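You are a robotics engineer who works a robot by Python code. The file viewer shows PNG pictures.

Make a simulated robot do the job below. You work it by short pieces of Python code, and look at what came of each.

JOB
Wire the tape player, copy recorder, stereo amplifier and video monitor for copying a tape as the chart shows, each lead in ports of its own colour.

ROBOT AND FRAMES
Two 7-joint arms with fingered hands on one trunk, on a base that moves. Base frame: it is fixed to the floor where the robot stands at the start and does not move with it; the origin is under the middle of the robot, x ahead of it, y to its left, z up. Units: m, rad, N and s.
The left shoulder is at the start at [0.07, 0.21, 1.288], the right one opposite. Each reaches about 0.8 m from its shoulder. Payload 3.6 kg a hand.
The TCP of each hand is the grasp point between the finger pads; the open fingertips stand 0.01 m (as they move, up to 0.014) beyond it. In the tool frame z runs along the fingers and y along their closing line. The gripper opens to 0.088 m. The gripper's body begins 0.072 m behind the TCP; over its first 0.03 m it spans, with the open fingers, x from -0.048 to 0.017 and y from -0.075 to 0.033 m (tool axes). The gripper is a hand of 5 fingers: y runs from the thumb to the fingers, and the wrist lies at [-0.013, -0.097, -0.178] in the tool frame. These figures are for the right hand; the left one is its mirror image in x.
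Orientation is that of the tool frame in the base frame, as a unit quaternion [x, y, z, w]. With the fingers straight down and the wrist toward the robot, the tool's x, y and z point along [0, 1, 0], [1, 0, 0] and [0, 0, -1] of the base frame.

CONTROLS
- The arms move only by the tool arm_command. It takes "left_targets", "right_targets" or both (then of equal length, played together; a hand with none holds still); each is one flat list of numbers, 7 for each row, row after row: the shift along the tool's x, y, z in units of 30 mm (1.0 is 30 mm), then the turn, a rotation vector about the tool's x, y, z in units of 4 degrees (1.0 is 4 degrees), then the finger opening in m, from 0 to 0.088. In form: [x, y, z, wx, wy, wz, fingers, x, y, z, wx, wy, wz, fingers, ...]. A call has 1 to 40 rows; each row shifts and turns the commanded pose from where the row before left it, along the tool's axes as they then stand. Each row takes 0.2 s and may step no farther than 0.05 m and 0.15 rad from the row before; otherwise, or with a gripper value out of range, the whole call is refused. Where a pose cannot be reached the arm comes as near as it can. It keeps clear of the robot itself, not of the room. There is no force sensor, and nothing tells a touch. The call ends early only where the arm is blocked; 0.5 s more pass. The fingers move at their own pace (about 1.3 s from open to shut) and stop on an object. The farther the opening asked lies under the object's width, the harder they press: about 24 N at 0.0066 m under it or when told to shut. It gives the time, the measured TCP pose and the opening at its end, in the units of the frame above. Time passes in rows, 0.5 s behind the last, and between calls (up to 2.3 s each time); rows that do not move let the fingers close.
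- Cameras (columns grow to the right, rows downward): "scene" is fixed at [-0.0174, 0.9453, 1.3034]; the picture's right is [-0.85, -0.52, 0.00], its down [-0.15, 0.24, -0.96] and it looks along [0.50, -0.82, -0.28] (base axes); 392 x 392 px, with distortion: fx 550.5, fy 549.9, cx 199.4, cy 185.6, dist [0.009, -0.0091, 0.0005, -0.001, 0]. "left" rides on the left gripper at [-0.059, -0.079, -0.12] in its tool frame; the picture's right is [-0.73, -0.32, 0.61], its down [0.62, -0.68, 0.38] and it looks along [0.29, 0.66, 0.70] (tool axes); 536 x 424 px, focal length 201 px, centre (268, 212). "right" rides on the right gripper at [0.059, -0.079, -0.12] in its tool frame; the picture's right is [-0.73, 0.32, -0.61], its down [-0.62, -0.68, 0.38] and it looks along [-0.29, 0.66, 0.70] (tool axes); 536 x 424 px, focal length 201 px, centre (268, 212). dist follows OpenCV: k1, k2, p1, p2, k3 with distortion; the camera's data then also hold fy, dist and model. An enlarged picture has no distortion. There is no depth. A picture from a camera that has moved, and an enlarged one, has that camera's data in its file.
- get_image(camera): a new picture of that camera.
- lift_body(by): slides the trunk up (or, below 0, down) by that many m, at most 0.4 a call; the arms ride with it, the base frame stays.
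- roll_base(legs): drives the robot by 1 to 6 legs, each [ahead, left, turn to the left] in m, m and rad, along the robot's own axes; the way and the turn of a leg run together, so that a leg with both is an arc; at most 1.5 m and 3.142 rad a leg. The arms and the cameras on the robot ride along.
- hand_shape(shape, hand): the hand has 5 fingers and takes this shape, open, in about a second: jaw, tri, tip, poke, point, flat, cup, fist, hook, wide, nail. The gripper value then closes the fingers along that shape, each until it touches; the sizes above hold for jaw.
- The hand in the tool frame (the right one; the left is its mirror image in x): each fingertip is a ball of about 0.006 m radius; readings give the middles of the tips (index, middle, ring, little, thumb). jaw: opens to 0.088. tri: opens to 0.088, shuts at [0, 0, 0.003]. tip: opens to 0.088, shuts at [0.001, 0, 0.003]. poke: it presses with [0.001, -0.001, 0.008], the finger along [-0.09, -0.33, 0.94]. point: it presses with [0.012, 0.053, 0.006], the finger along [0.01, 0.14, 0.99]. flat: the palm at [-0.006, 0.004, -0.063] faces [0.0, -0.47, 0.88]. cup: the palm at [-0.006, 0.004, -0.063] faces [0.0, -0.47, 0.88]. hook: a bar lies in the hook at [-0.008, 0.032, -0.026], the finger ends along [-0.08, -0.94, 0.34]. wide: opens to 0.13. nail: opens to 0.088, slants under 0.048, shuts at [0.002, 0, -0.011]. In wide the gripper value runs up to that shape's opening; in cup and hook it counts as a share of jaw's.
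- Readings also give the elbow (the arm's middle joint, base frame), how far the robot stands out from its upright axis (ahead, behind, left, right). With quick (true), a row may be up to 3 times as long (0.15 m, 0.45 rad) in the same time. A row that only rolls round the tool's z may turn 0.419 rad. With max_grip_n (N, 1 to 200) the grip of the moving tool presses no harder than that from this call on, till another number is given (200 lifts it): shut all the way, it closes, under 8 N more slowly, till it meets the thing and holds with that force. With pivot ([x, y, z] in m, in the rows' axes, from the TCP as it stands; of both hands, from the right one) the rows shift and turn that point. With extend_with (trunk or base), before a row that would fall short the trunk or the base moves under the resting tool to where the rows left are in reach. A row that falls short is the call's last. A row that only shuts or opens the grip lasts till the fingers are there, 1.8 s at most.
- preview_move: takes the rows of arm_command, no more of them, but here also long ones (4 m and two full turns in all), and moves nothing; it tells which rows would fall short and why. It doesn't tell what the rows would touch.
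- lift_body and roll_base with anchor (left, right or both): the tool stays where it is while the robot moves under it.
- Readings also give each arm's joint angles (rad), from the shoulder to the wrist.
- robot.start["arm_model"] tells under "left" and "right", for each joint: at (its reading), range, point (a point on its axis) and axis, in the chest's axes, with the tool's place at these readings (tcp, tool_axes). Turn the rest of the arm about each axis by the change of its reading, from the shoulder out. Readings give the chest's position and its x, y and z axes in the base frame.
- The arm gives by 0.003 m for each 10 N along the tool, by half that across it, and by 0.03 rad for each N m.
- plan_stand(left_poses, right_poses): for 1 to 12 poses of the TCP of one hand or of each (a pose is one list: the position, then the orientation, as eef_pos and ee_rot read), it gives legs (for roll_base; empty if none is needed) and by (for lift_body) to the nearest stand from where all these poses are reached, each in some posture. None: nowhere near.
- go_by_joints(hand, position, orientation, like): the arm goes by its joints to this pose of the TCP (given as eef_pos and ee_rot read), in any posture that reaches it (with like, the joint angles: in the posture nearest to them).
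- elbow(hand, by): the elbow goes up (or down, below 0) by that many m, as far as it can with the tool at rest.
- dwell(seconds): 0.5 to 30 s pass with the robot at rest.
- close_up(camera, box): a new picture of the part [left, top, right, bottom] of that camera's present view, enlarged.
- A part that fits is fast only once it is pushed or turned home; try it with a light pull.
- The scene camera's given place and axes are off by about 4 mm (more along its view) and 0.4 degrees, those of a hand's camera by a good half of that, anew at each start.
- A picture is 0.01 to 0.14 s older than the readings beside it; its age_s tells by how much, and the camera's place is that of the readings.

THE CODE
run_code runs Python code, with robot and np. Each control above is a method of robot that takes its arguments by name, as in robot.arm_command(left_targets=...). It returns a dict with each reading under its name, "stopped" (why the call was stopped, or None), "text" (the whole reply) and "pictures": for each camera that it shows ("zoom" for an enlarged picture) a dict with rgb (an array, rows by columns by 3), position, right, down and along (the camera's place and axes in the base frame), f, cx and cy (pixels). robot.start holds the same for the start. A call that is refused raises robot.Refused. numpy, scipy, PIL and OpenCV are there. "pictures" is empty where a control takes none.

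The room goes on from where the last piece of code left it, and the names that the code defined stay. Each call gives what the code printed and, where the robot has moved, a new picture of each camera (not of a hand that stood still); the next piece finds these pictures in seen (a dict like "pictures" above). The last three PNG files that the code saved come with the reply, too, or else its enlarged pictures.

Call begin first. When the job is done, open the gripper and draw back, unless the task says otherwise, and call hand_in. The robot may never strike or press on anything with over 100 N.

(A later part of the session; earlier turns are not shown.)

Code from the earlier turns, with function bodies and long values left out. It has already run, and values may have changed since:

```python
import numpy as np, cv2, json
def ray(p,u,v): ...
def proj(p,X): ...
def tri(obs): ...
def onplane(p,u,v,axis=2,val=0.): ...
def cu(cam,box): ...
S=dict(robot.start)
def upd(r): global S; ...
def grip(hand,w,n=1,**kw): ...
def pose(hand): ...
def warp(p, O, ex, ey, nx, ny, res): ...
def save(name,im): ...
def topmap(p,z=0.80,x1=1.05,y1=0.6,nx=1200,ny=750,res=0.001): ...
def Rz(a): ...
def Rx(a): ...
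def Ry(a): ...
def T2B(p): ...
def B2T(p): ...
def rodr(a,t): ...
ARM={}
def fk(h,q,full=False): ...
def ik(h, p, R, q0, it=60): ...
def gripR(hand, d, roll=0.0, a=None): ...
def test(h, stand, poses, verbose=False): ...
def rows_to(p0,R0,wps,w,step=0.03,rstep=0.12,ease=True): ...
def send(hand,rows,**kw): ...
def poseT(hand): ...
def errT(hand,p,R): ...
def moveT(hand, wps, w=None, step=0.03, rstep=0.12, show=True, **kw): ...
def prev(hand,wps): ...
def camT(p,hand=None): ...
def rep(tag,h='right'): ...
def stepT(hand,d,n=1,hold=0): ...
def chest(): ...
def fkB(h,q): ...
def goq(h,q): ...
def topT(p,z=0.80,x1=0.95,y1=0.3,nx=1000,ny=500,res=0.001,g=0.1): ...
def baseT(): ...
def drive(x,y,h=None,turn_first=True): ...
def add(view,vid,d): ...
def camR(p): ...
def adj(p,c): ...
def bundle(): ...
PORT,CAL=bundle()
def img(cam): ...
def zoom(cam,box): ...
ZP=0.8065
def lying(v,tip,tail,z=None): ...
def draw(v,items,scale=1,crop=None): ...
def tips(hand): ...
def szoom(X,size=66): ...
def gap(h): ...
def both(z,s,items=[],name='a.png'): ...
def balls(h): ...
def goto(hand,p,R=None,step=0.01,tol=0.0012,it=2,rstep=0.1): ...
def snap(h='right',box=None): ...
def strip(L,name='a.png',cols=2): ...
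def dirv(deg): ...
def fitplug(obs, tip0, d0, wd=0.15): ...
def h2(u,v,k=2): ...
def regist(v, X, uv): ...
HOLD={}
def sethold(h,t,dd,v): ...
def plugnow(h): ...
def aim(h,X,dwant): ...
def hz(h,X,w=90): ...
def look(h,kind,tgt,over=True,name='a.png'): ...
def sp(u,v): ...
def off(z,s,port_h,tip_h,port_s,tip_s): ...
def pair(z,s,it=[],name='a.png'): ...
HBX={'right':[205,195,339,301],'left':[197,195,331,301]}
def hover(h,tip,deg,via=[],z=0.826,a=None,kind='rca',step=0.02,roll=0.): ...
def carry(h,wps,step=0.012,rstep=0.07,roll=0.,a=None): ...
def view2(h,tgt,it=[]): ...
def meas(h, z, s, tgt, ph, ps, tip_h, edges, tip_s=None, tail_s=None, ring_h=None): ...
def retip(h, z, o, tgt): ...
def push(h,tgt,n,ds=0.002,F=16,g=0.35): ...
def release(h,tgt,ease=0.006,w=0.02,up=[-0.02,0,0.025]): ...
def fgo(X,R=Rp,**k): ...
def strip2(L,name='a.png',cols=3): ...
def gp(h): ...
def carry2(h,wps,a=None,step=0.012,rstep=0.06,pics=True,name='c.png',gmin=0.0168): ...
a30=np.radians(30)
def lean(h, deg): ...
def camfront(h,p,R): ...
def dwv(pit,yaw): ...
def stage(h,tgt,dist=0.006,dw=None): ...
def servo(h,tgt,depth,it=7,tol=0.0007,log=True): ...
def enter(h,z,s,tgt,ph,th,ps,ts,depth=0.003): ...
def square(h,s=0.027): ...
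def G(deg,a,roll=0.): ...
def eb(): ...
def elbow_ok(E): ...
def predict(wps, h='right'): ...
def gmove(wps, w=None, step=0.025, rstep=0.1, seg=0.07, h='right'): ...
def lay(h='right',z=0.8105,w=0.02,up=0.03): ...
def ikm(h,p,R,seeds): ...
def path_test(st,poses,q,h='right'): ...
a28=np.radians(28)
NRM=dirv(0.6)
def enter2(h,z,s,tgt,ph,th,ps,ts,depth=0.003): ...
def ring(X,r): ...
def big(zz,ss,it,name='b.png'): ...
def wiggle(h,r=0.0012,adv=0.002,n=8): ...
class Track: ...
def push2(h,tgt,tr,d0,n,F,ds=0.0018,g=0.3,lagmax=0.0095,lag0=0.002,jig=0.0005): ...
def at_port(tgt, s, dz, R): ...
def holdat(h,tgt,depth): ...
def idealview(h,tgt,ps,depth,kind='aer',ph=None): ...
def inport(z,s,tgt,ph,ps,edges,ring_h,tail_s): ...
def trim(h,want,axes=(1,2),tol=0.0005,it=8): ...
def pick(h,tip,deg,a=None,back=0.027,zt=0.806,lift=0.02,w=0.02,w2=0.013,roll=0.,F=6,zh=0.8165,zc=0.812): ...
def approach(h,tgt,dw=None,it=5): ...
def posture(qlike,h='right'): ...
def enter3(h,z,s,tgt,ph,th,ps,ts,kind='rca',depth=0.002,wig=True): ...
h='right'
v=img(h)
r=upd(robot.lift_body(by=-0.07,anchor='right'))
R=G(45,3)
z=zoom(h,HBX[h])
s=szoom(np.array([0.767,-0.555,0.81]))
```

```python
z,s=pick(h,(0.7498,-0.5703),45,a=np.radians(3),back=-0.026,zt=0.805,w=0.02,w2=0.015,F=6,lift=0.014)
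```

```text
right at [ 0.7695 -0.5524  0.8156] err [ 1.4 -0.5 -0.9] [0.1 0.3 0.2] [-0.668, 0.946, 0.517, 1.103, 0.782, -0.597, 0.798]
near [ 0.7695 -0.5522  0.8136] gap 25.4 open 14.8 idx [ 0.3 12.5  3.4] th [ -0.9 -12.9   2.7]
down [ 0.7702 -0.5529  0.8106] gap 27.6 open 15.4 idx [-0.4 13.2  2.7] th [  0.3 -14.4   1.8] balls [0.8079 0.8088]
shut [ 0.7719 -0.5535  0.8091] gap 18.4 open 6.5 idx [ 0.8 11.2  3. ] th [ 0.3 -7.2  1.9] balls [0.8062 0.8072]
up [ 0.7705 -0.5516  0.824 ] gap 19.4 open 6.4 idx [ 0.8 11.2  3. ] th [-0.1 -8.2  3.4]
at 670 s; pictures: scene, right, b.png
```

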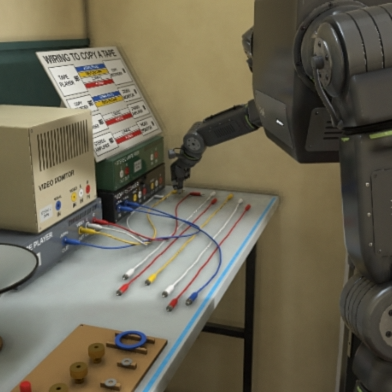

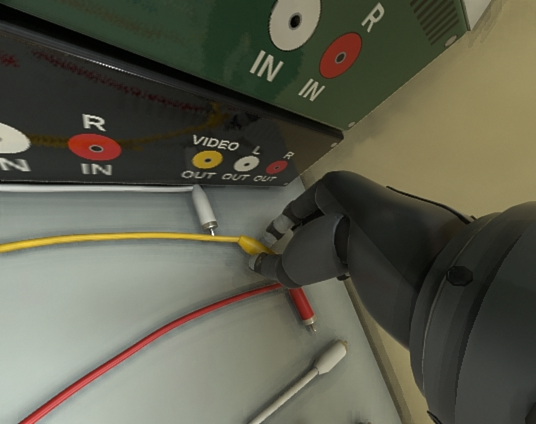

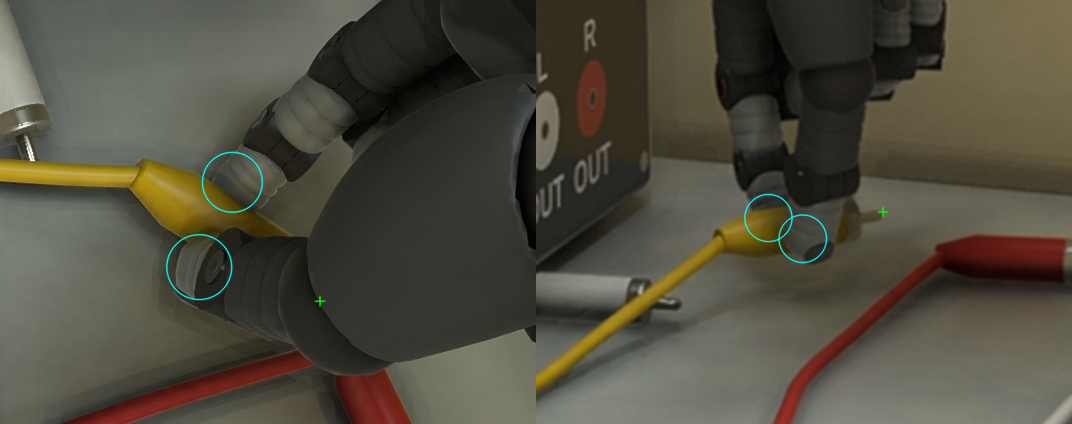

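```python
ok=carry2(h,[([0.745,-0.545,0.828],70,0,np.radians(2)),([0.715,-0.525,0.828],100,0,np.radians(0)),([0.70,-0.505,0.828],128,0,np.radians(-4)),([0.71,-0.508,0.822],152,0,np.radians(-8))],step=0.012,rstep=0.08)
eb()
if ok:
    lay(z=0.811,w=0.02,up=0.025)
    upd(robot.dwell(seconds=0.5));z=zoom(h,HBX[h]);s=szoom(np.array([0.71,-0.508,0.81]));pair(z,s)
```

```text
[ 0.7448 -0.5442  0.8274] 70 gap 20.4 open 6.5  [-0.885, 0.946, 0.613, 1.127, 1.459, -0.44, -0.091]
[ 0.7134 -0.5271  0.8278] 100 gap 19.3 open 6.5  [-0.794, 0.829, 0.782, 1.063, 1.778, -0.775, -1.033]
[ 0.7015 -0.5059  0.829 ] 128 gap 19.3 open 6.5  [-0.73, 0.834, 0.805, 0.993, 1.841, -1.051, -1.557]
[ 0.7095 -0.506   0.8213] 152 gap 19.3 open 6.5  [-0.51, 0.976, 0.614, 0.654, 1.909, -1.297, -2.079]
elbow [ 0.4731 -0.3873  1.118 ] [-0.51, 0.976, 0.614, 0.654, 1.909, -1.297, -2.079]
at 682 s; pictures: scene, right, c.png, a.png
```

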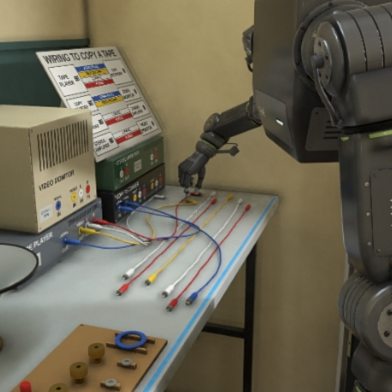

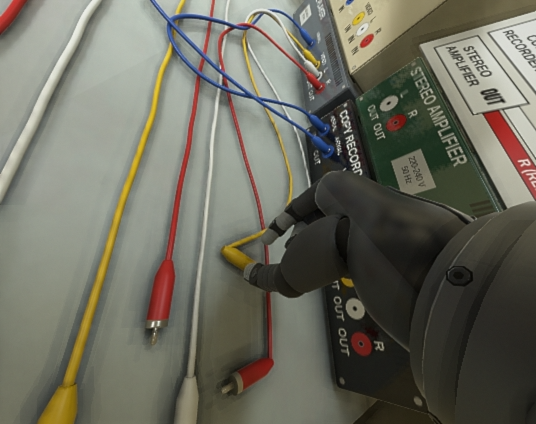

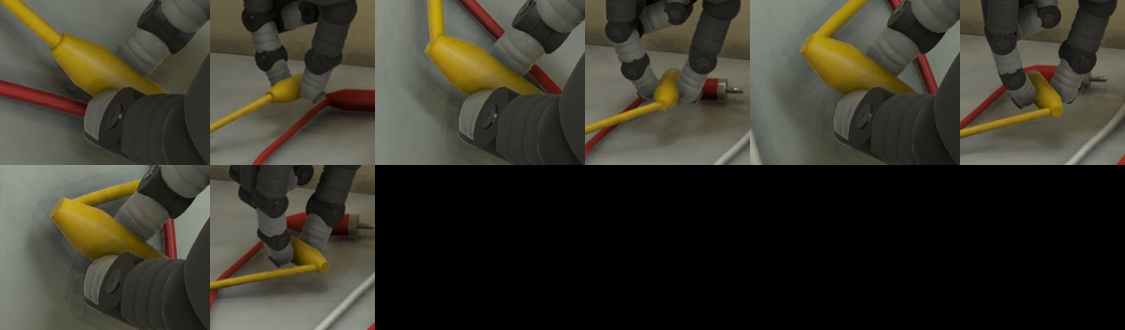

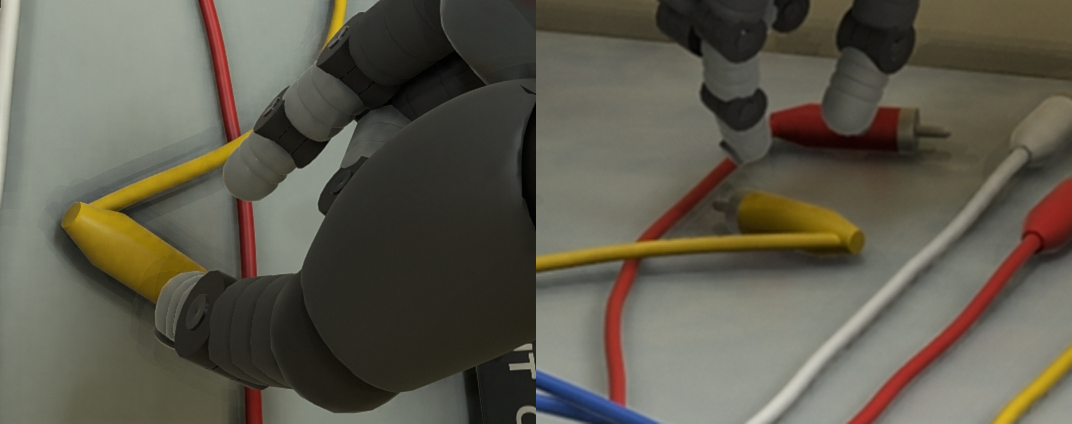

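```python
gmove([([0.70,-0.50,0.87],G(120,0)),([0.70,-0.50,0.88],G(60,8)),([0.70,-0.50,0.87],G(0,22))],w=0.02)
z,s=hover(h,(0.732,-0.519),-28,a=a28);eb()
```

```text
at [ 0.7002 -0.4982  0.8707] [0.2 1.8 0.7] [ 0.  -0.  -0.1] elbow [ 0.3698 -0.259   0.9939] [-0.361, 0.251, 1.073, 1.778, 0.005, -1.196, 1.26]
right at [ 0.7059 -0.5057  0.8245] err mm [ 0.4 -0.7 -1.5] deg [ 0.1  0.2 -0.2] q [-0.106, 0.19, 1.059, 1.569, -0.457, -1.215, 1.724]
elbow [ 0.4286 -0.2093  0.9706] [-0.106, 0.19, 1.059, 1.569, -0.457, -1.215, 1.724]
at 695 s; pictures: scene, right, a.png
```

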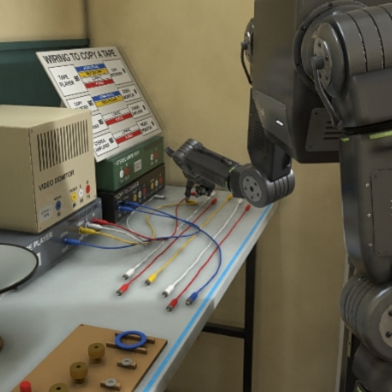

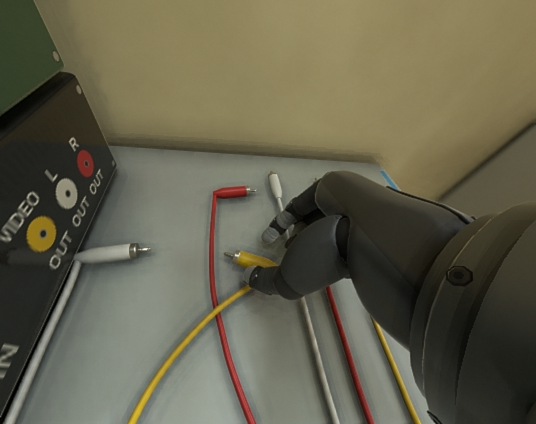

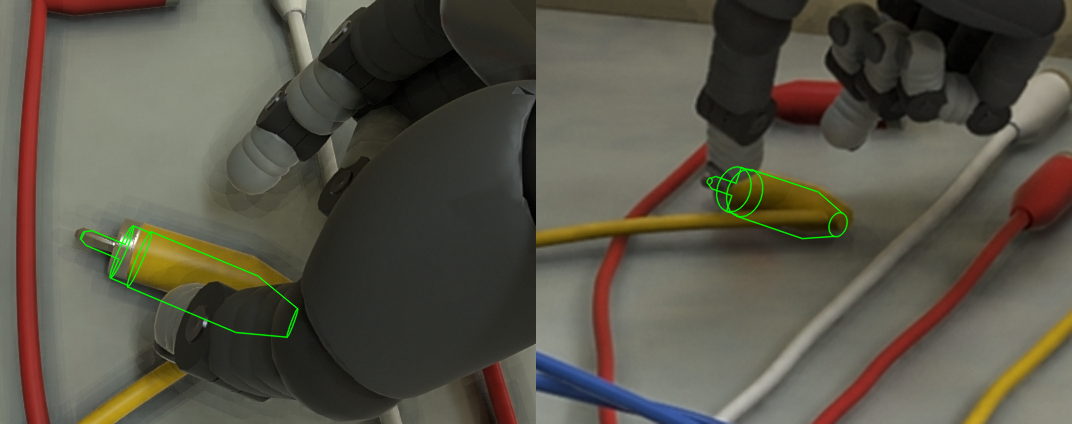

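```python
t,dd=fitplug([(z,'c',0,(77,233)),(z,'e',0.006,(170,231)),(z,'e',0.006,(240,251)),(z,'e',0.006,(140,290)),(s,'c',0.047,sp(845,217))],np.array([0.732,-0.519,ZP]),dirv(-25))
a=onplane(z,77,233,2,ZP);b=onplane(s,*sp(845,217),2,ZP);print(a,b)
pair(z,s,[('rca',a,dirv(-23))])
```

```text
tip [ 0.7336 -0.5134  0.8176] yaw -16.1 pitch 12.3 maxres 1.7
[ 0.733  -0.5195  0.8065] [ 0.6907 -0.5028  0.8065]
at 695 s; pictures: a.png
```

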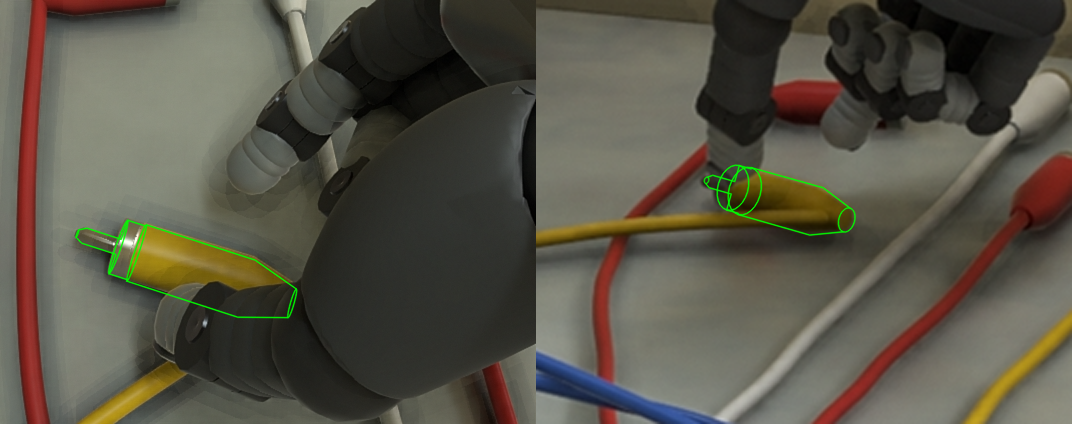

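```python
z,s=pick(h,(0.733,-0.5195),-23,a=a30,back=0.028,zt=0.803,w=0.019,w2=0.015,F=6,lift=0.016)
```

```text
right at [ 0.7077 -0.5096  0.8175] err [ 0.4 -1.1  1. ] [-0.1 -0.2 -0.1] [-0.155, 0.18, 1.061, 1.559, -0.398, -1.091, 1.698]
near [ 0.7073 -0.5091  0.8116] gap 26.1 open 15.9 idx [ 0.4 12.1  3.1] th [ -1.  -14.    2.4]
down [ 0.7064 -0.5072  0.8089] gap 21.0 open 15.8 idx [ 1.4 10.5  1.5] th [  3.1 -10.4   1.7] balls [0.8084 0.809 ]
shut [ 0.7064 -0.5076  0.8091] gap 20.6 open 13.2 idx [ 1.4 10.5  1.5] th [  2.8 -10.    2.2] balls [0.8086 0.8086]
up [ 0.7076 -0.5096  0.8235] gap 21.1 open 10.9 idx [-0.3 11.   3.1] th [  0.4 -10.1   2.3]
at 704 s; pictures: scene, right, b.png
```

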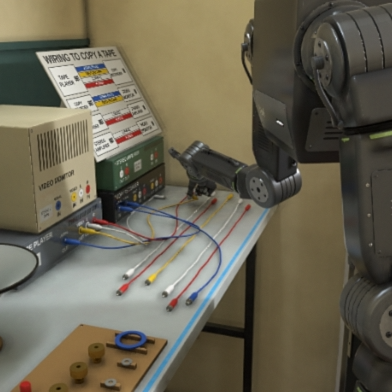

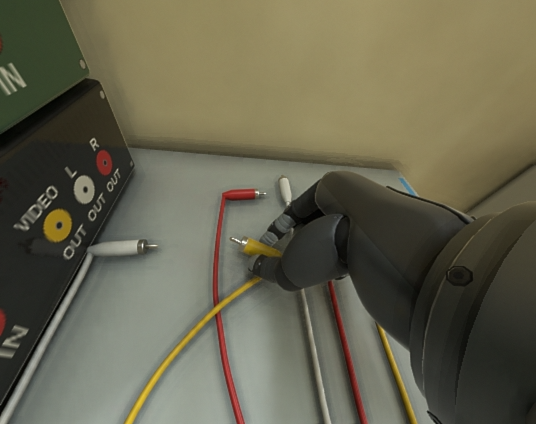

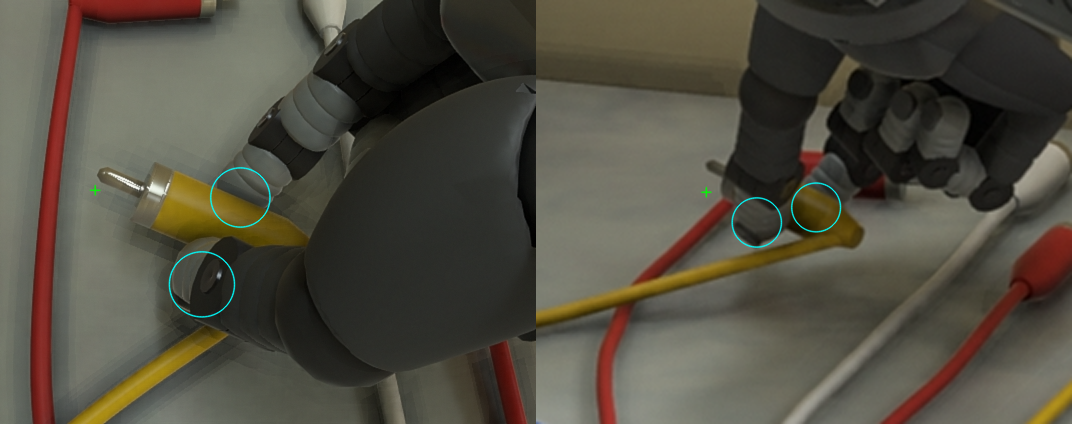

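```python
t,dd=fitplug([(z,'c',0,(98,174)),(z,'e',0.006,(190,177)),(z,'e',0.006,(280,211)),(z,'e',0.006,(165,234)),(z,'c',0.013,(160,198)),(s,'c',0,sp(707,163)),(s,'c',0.047,sp(852,236))],*plugnow(h),wd=0.3)
sethold(h,t,dd,z)
stepT(h,[0,0,0.8105-poseT(h)[0][2]],n=3,hold=1);print(poseT(h)[0],gap(h))
lean(h,11);print(poseT(h)[0],gap(h));eb()
z=zoom(h,HBX[h]);s=szoom(poseT(h)[0]);pair(z,s,[('rca',*plugnow(h))])
```

```text
tip [ 0.733  -0.5197  0.8291] yaw -16.8 pitch 12.0 maxres 2.0
[ 0.7075 -0.5094  0.8118] gap 21.1 open 10.9 idx [-0.3 11.   3.1] th [  0.4 -10.1   2.3]
tool z [ 0.6073 -0.2534 -0.753 ]
[ 0.7077 -0.5092  0.8116] gap 21.1 open 10.9 idx [-0.3 11.   3.1] th [  0.4 -10.1   2.3]
elbow [ 0.3999 -0.1906  0.9665] [-0.162, 0.094, 1.1, 1.553, -0.463, -0.852, 1.833]
at 706 s; pictures: scene, right, a.png
```

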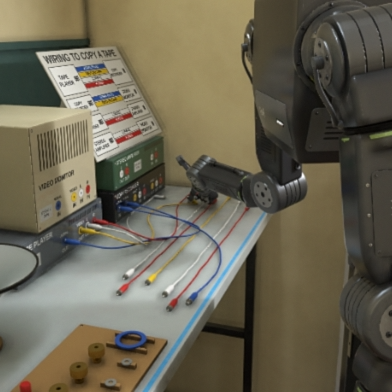

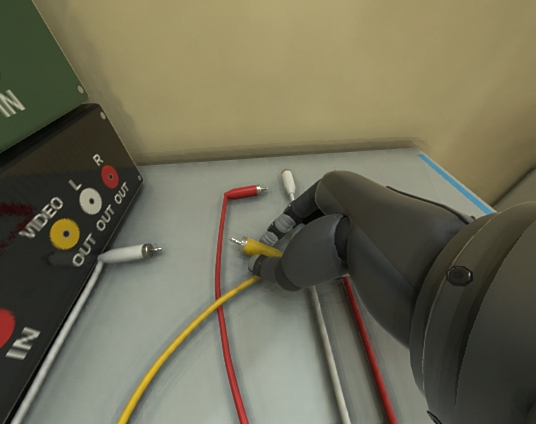

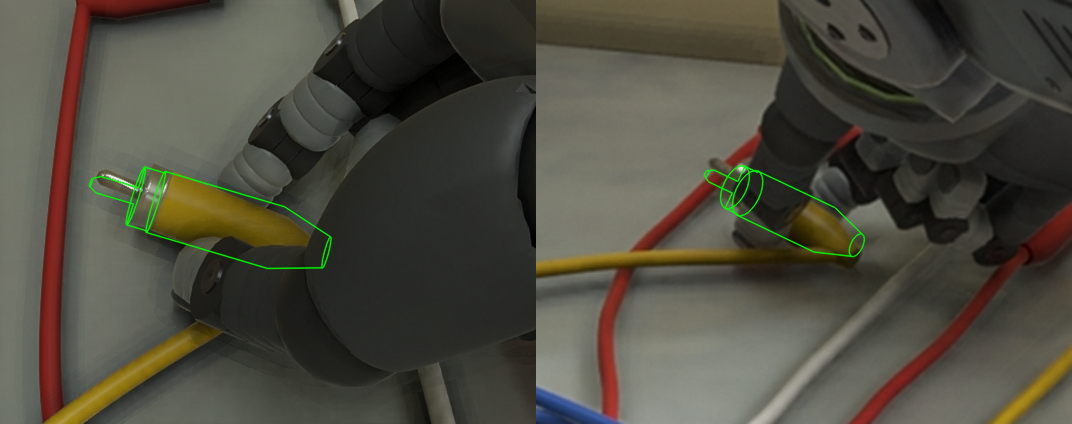

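```python
p,R=poseT(h);print([np.round(p+R@np.array(f),4) for f in S['right_fingertips']])
stepT(h,[0,0,-0.0035],n=2,hold=2);print(poseT(h)[0],gap(h))
stepT(h,[0,0,0.012],n=3,hold=2);print(poseT(h)[0],gap(h))
z=zoom(h,HBX[h]);s=szoom(poseT(h)[0]);pair(z,s,[('rca',*plugnow(h))]);pair(z,s,name='b.png')
```

```text
[array([ 0.7051, -0.5201,  0.809 ]), array([ 0.6768, -0.4932,  0.8408]), array([ 0.664 , -0.4853,  0.837 ]), array([ 0.6551, -0.4806,  0.8334]), array([ 0.7133, -0.5006,  0.8102])]
[ 0.7062 -0.5104  0.8087] gap 18.8 open 11.2 idx [0.4 9.7 3.1] th [ 0.5 -9.1  2.1]
[ 0.7076 -0.5087  0.8186] gap 21.0 open 9.9 idx [ 0.1 11.4  3.1] th [ 0.8 -9.5  1.6]
at 709 s; pictures: scene, right, a.png, b.png
```

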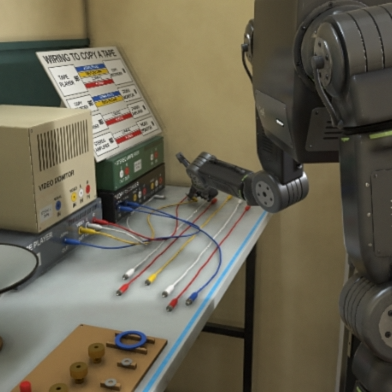

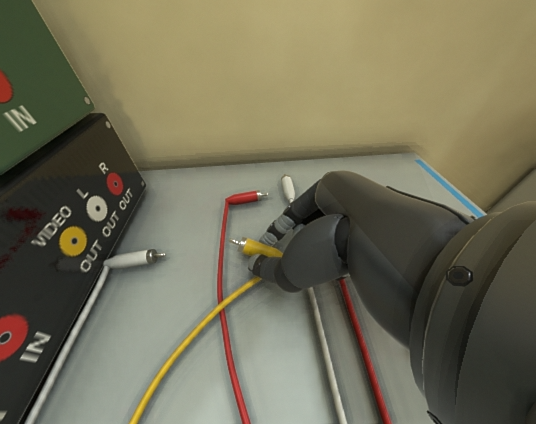

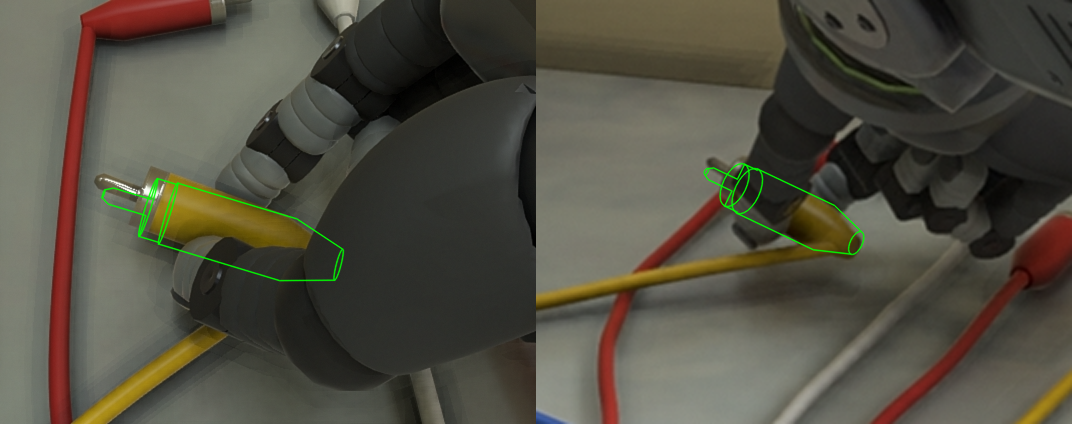

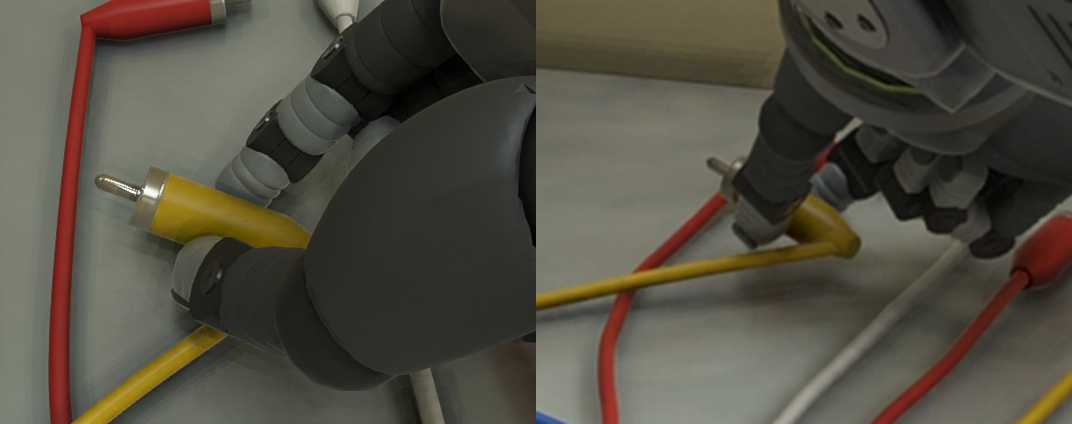

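```python
ok=carry2(h,[([0.70,-0.49,0.845],-15,0,np.radians(34))],step=0.012,rstep=0.08,pics=False)
r=upd(robot.lift_body(by=0.06,anchor='right'));print(r['stopped'],chest()[0],poseT(h)[0],gap(h));eb()
tgt=np.array(PORT['cr_Vin']);print(tgt)
ok=carry2(h,[([0.70,-0.43,0.852],-8,0,np.radians(28)),([0.735,-0.40,0.85],-5,0,np.radians(26)),([0.785,-0.395,0.843],-5,0.0,np.radians(26))],step=0.012,rstep=0.08)
upd(robot.dwell(seconds=0.5));eb()
z=hz(h,poseT(h)[0]+[0.025,0,0]);s=szoom(tgt+[-0.02,0,0]);pair(z,s)
```

```text
[ 0.6997 -0.4895  0.8453] -15 gap 21.4 open 7.4  [-0.276, 0.113, 1.049, 1.751, -0.269, -1.044, 1.621]
None [0.2399 0.0858 1.3289] [ 0.6995 -0.4899  0.8446] gap 21.4 open 7.4 idx [ 0.1 11.4  3.1] th [  0.4 -10.    3.1]
elbow [ 0.3808 -0.2038  1.0296] [-0.244, 0.108, 1.023, 1.539, -0.356, -0.86, 1.719]
[ 0.8345 -0.3942  0.8409]
[ 0.7009 -0.4299  0.8527] -8 gap 20.7 open 8.7  [-0.279, 0.033, 0.934, 1.719, -0.326, -0.991, 1.593]
[ 0.735  -0.4001  0.8511] -5 gap 20.7 open 8.7  [-0.243, 0.096, 0.808, 1.686, -0.365, -1.082, 1.641]
[ 0.7832 -0.3939  0.8421] -5 gap 20.7 open 8.7  [-0.159, 0.229, 0.688, 1.515, -0.377, -1.098, 1.752]
elbow [ 0.423  -0.2184  1.0367] [-0.159, 0.23, 0.688, 1.515, -0.377, -1.098, 1.752]
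at 716 s; pictures: scene, right, left, c.png, a.png
```

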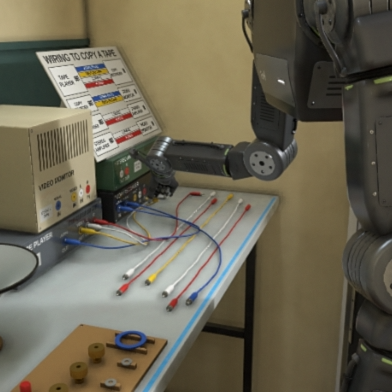

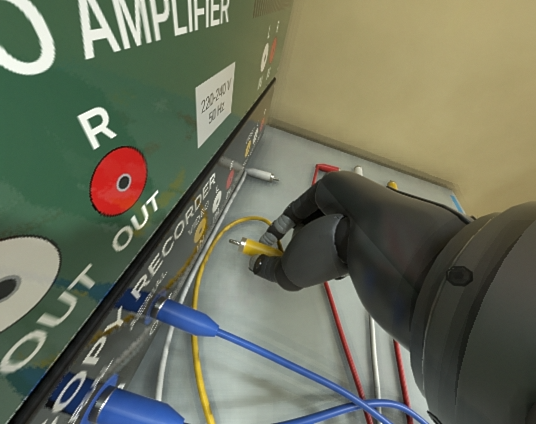

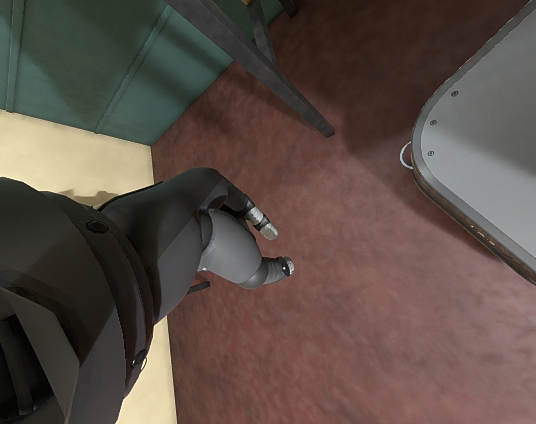

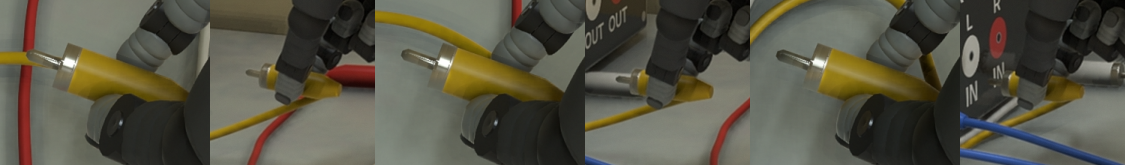

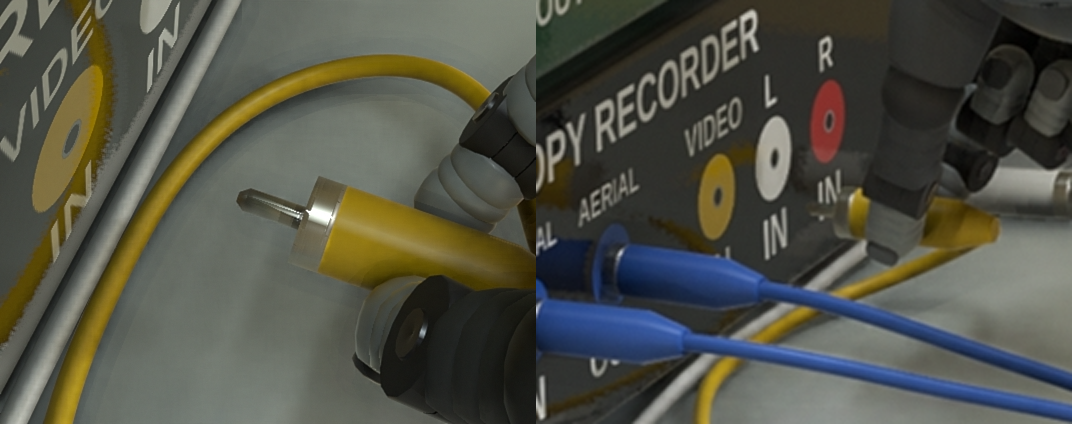

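```python
zz,ss,t,dd=meas(h,z,s,tgt,(72,139),(718,196),(238,198),[(370,196),(470,227),(345,281)],(808,211),(998,229),(331,230))
print(tri([(z,72,139),(s,*sp(718,196))]))
pair(zz,ss,[('rca',t,dd)])
p1,R1=aim(h,tgt-NRM*0.0,NRM);print(camfront(h,p1,R1),np.degrees(np.arcsin(R1[0,2])))
```

```text
tip [ 0.812  -0.3948  0.8392] yaw 1.4 pitch -0.1 maxres 1.2
offset [22.5  0.7  1.6] axis-mid [ 0.  -0.5 -0.7]
(array([ 0.8349, -0.3956,  0.841 ]), [0.0005, 0.0005])
0.830461003189119 25.823769480241236
at 716 s; pictures: a.png
```

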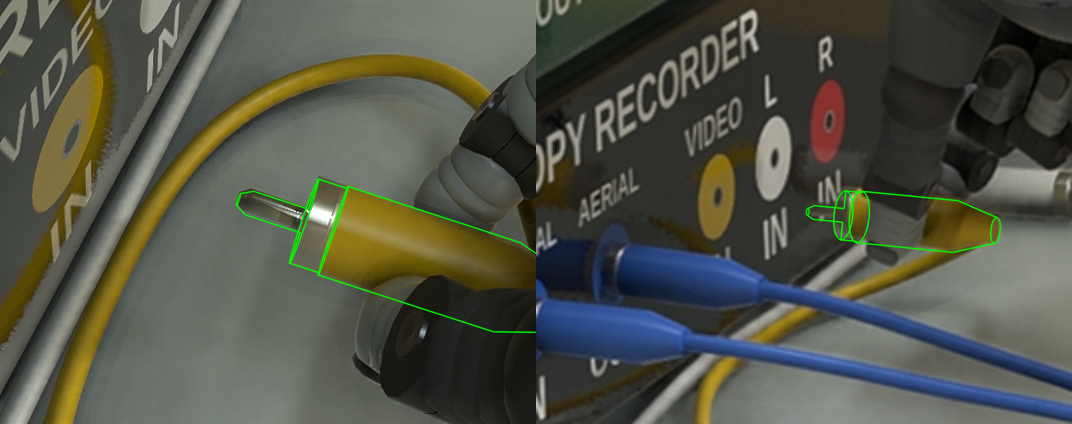

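```python
z,s=approach(h,tgt,dw=dwv(1.5,-0.3))
```

```text
camera front at touch 0.8277
 off [3.7 0.5 1.7] off [3.6 0.5 1.6] off [ 1.7 -0.5  1.4] off [ 1.9 -0.3  1.4] off [ 2.3  0.  -0.8]
pred off [ 2.3  0.  -0.8] gap 20.7 open 8.7 idx [ 0.1 11.4  3.1] th [-0.6 -9.2  1.7]
at 720 s; pictures: scene, right, a.png
```

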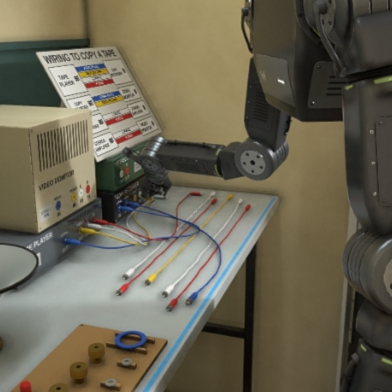

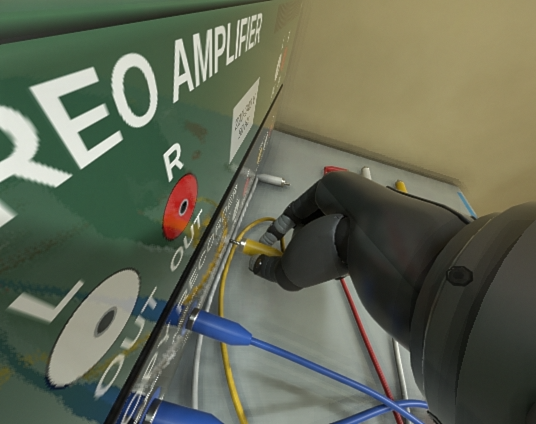

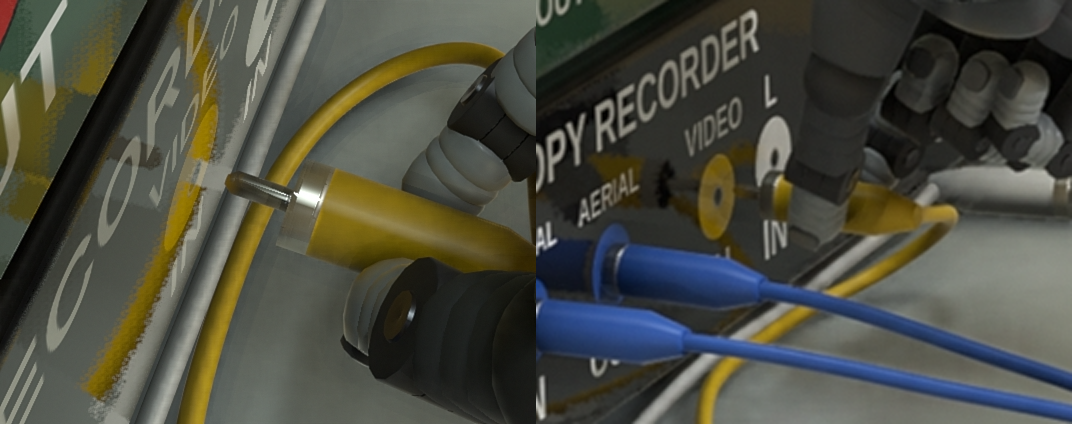

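```python
def fine(z,s,cz,cs,name='a.png',r=50,k=5):
    A=np.ascontiguousarray(z['rgb']);B=draw(s,[],2,(70,90,338,302))
    out=[]
    for im,(u,v),x0 in((A,cz,0),(B,(cs[0]-536,cs[1]),536)):
        c=im[max(0,v-r*4//5):v+r*4//5,max(0,u-r):u+r].astype(float);c=(255*(np.clip(c/255*1.25,0,1))**0.8).astype(np.uint8)
        c=cv2.resize(c,None,fx=k,fy=k,interpolation=cv2.INTER_CUBIC)
        for x in range((u-r+x0)//10*10+10,u+r+x0,10):
            i=int((x-x0-(u-r)+0.5)*k);cv2.line(c,(i,0),(i,8),(255,0,255),1)
            if x%20==0: cv2.putText(c,str(x),(i-14,22),0,0.4,(255,0,255),1)
        for y in range((v-r*4//5)//10*10+10,v+r*4//5,10):
            j=int((y-(v-r*4//5)+0.5)*k);cv2.line(c,(0,j),(8,j),(255,0,255),1);cv2.putText(c,str(y),(10,j+4),0,0.4,(255,0,255),1)
        out.append(c)
    save(name,np.hstack(out))
fine(z,s,(215,180),(735,195))
```

```text
at 720 s; pictures: a.png
```

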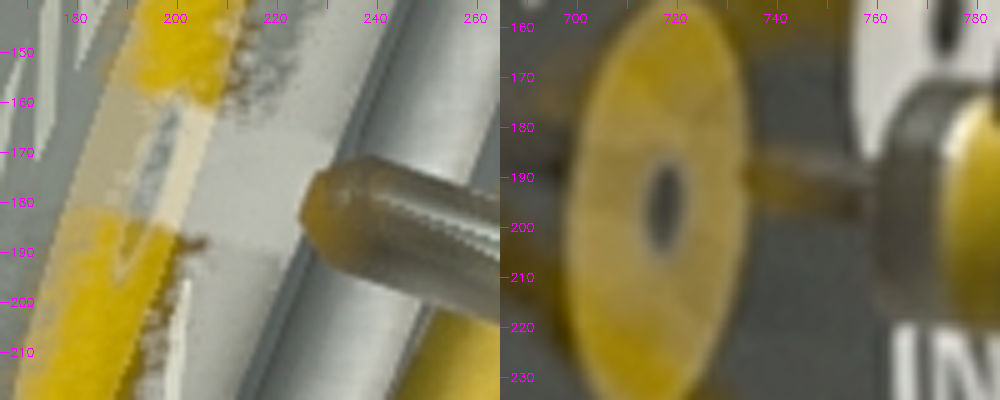

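```python
z,s=enter3(h,z,s,tgt,(193.5,178),(227,180.5),(717.5,196),(733,190),kind='rca',depth=0.002)
pair(z,s,name='b.png')
```

```text
port [ 0.8347 -0.3957  0.8409] [0.0002, 0.0002] tip [ 0.8304 -0.3956  0.8429] [0.0001, 0.0001] offset mm [ 4.4 -0.1 -2. ]
 off [4.6 0.1 0.6] off [ 4.  -0.1 -0.7] off [ 3.5 -0.5 -0.2]
[-1.7  1.2 -1. ]
wiggled [-2.8 -0.1 -0.7]
gap 19.9 open 7.5 idx [ 0.4 11.8  4.2] th [ 0.2 -8.   1.8] [ 0.8107 -0.3924  0.8426]
at 725 s; pictures: scene, right, a.png, b.png
```

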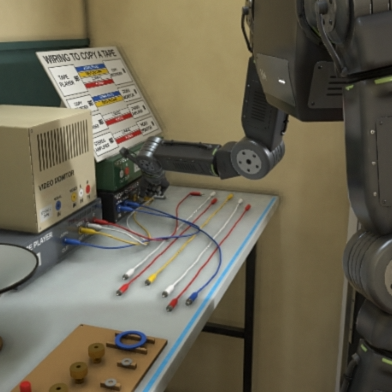

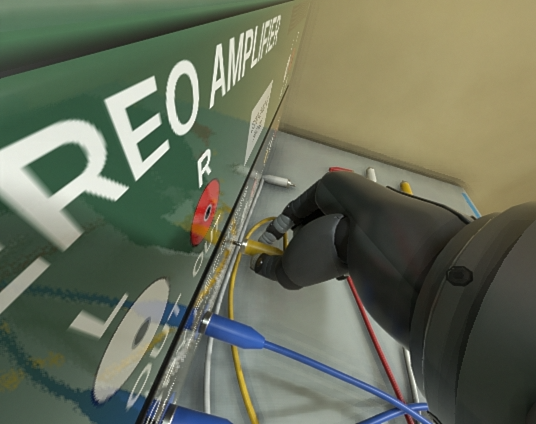

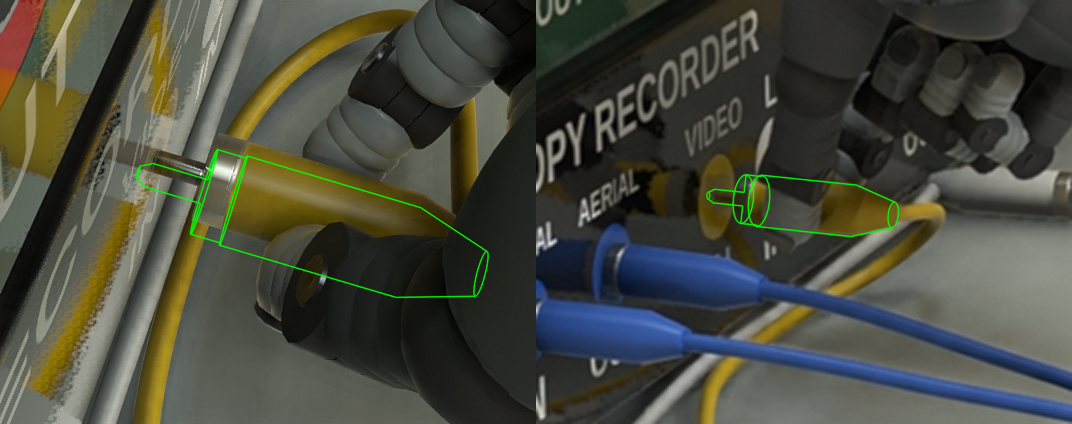

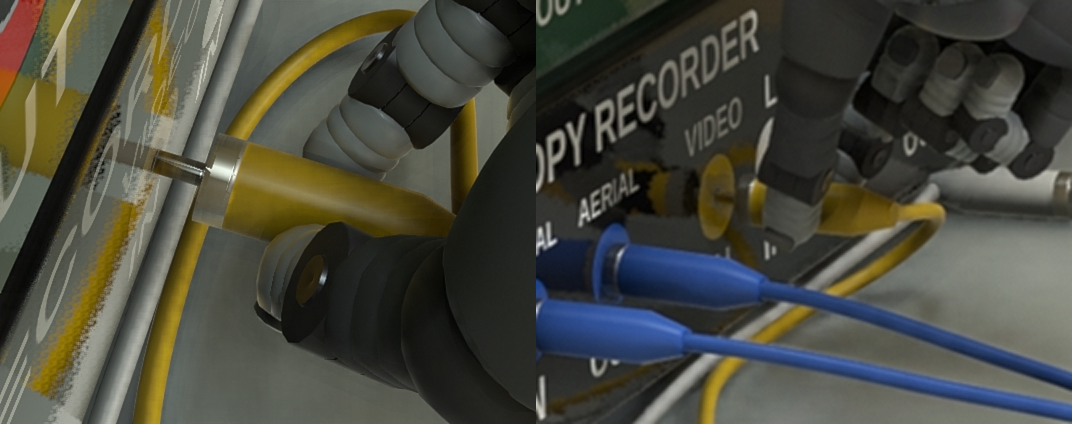

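```python
stepT(h,NRM*0.001,n=1,hold=1)
lean(h,6);holdat(h,tgt,0.0028);print(camfront(h,*poseT(h)),poseT(h)[0])
HOLD[h]=(HOLD[h][0]+poseT(h)[1].T@np.array([0,-0.0007,0.0003]),HOLD[h][1])
push(h,tgt,3,ds=0.002,F=14)
z,s=idealview(h,tgt,(717.5,196),0.006,'rca');pair(z,s,name='b.png')
```

```text
tool z [ 0.5422 -0.0601 -0.8381]
0.8196732241604686 [ 0.8115 -0.3927  0.8432]
 off [-3.4 -0.9  1.8] gap 18.5 
 off [-6.   1.1 -0.2] gap 18.6 
 off [-6.2  1.9 -0.1] gap 16.9 
gap 16.9 open 7.5 idx [-0.2  9.7  3.4] th [-0.3 -7.1  1.7] [ 0.8149 -0.3939  0.843 ]
at 728 s; pictures: scene, right, a.png, b.png
```

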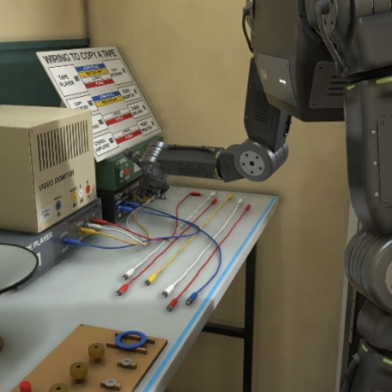

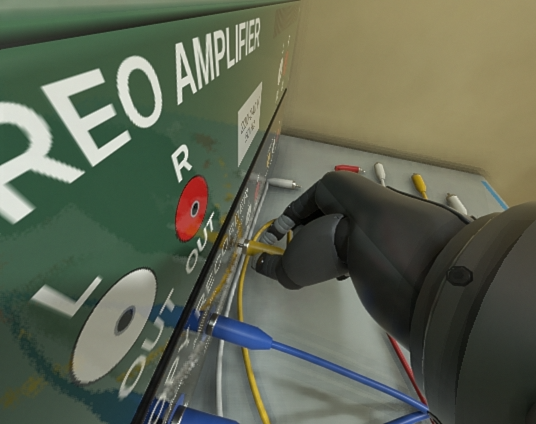

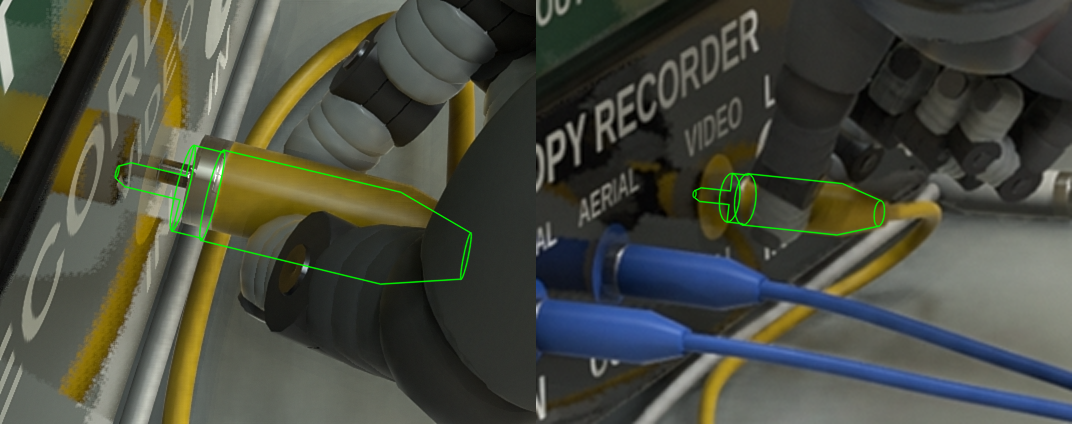

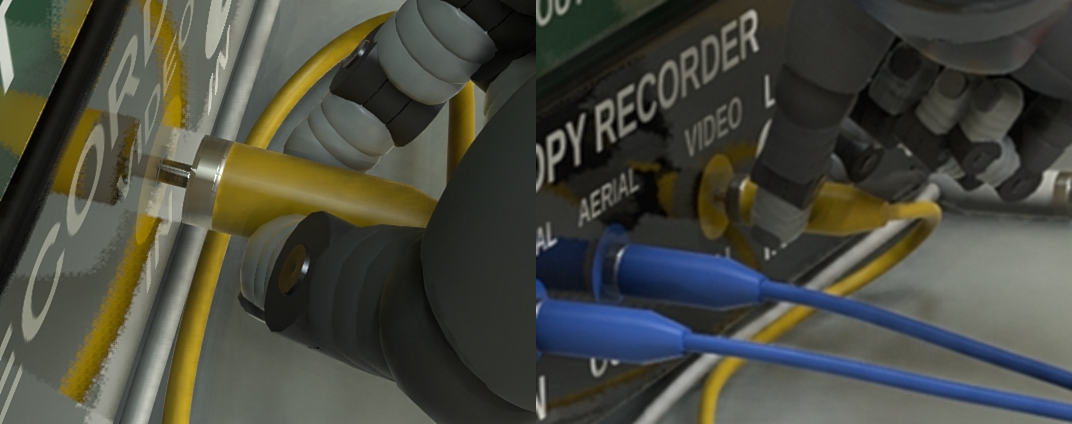

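```python
push(h,tgt,3,ds=0.002,F=16)
z,s=idealview(h,tgt,(717.5,196),0.009,'rca');pair(z,s,name='b.png')
```

```text
off [-6.8  0.6  0.2] gap 17.6 
 off [-9.9  0.1 -1. ] gap 18.5 
 off [-10.9   0.    0.3] gap 18.5 
gap 18.5 open 7.5 idx [-0.1 11.2  3.2] th [ 0.1 -7.2  1.5] [ 0.8196 -0.3919  0.8426]
at 731 s; pictures: scene, right, a.png, b.png
```

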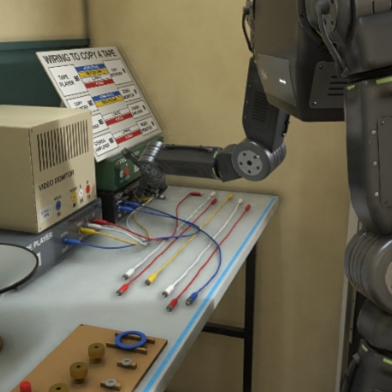

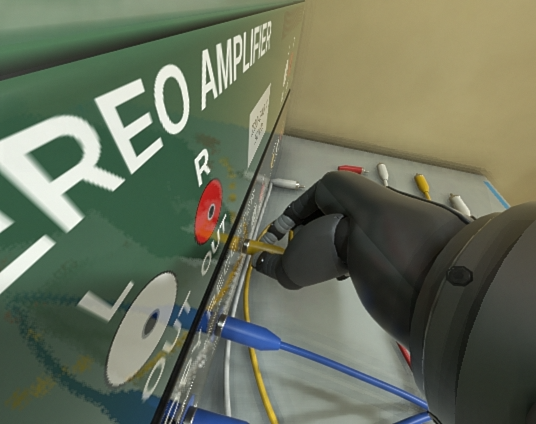

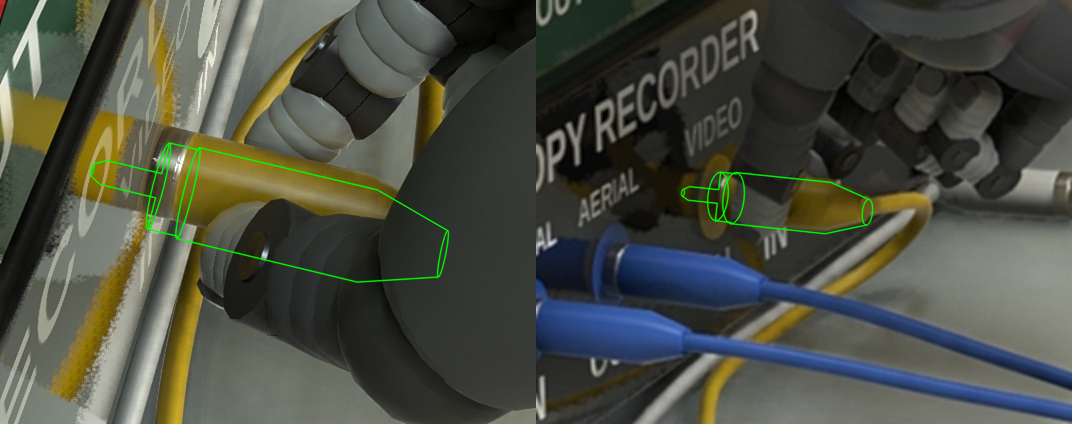

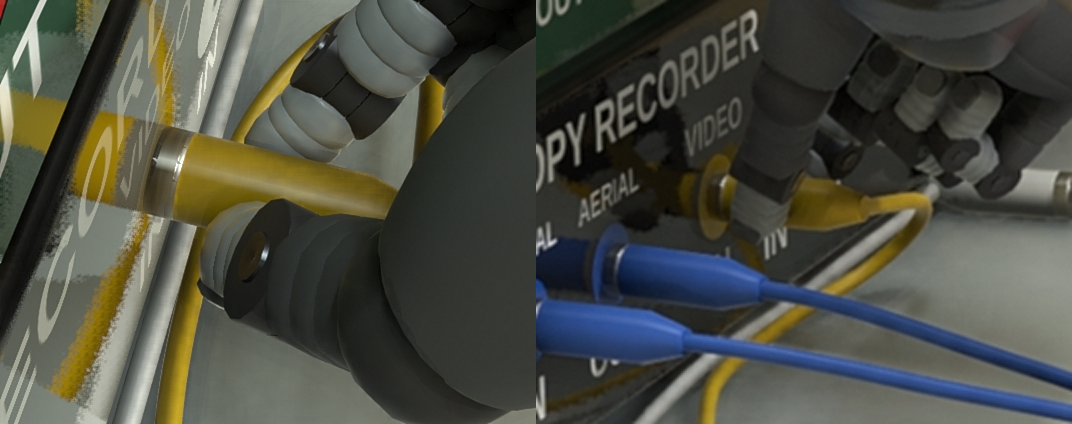

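```python
def finish(h,tgt,ps,kind='rca',up=[-0.025,0,0.03],w=0.02,ease=0.009,last=0.0015):
    if last: stepT(h,NRM*last,n=1,hold=2);print(np.round((tgt-plugnow(h)[0])*1000,1),gap(h))
    grip(h,0.0,max_grip_n=10)
    z,s=release(h,tgt,ease=ease,w=w,up=up)
    return z,s
z,s=finish(h,tgt,(717.5,196))
```

```text
[-11.1   1.4   0.2] gap 17.4 open 7.7 idx [-0.1 11.2  3.2] th [-0.8 -6.   0.8]
eased [-9.  -1.2  1.2]
at 736 s; pictures: scene, right, b.png
```

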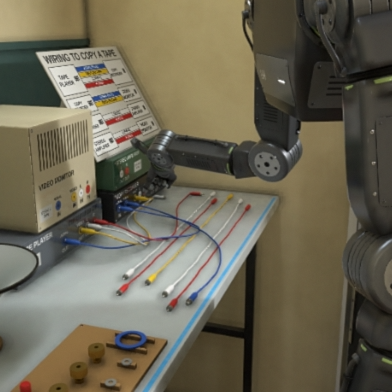

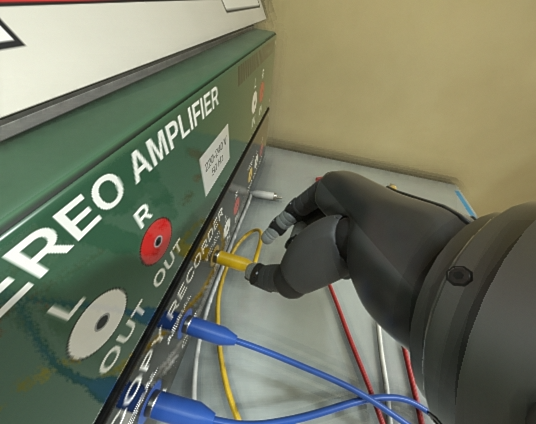

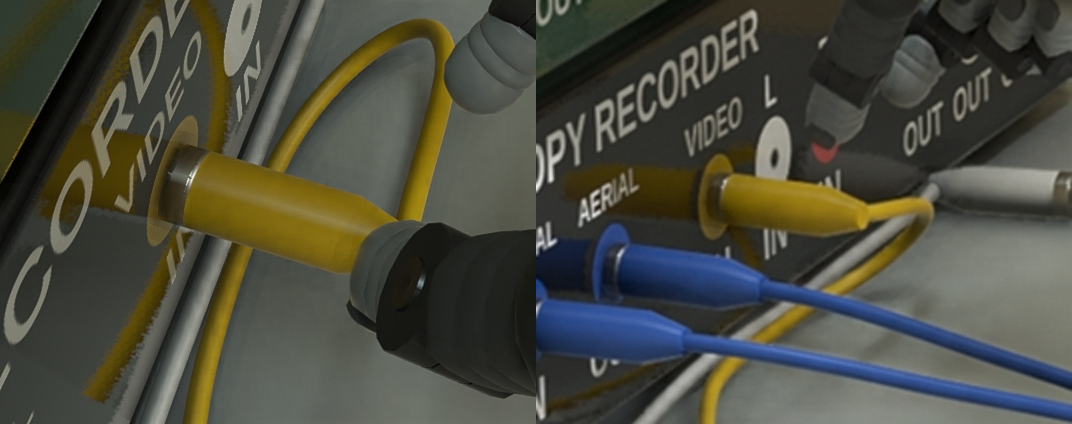

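```python
gmove([([0.75,-0.45,0.88],G(0,25)),([0.74,-0.50,0.87],G(10,15))],w=0.02)
upd(robot.dwell(seconds=0.5))
v=img(h);save('a.png',topT(v,z=0.803,x1=0.88,y1=-0.25,nx=860,ny=600,res=0.0005,g=0.05))
s=szoom(np.array([0.80,-0.45,0.82]));save('b.png',draw(s,[],2))
```

```text
at [ 0.7445 -0.5021  0.87  ] [ 4.5 -2.1  0. ] [ 0.1 -0.2 -0.2] elbow [ 0.3973 -0.3163  1.0873] [-0.443, 0.506, 0.784, 1.456, 0.11, -1.028, 1.386]
at 740 s; pictures: scene, right, a.png, b.png
```

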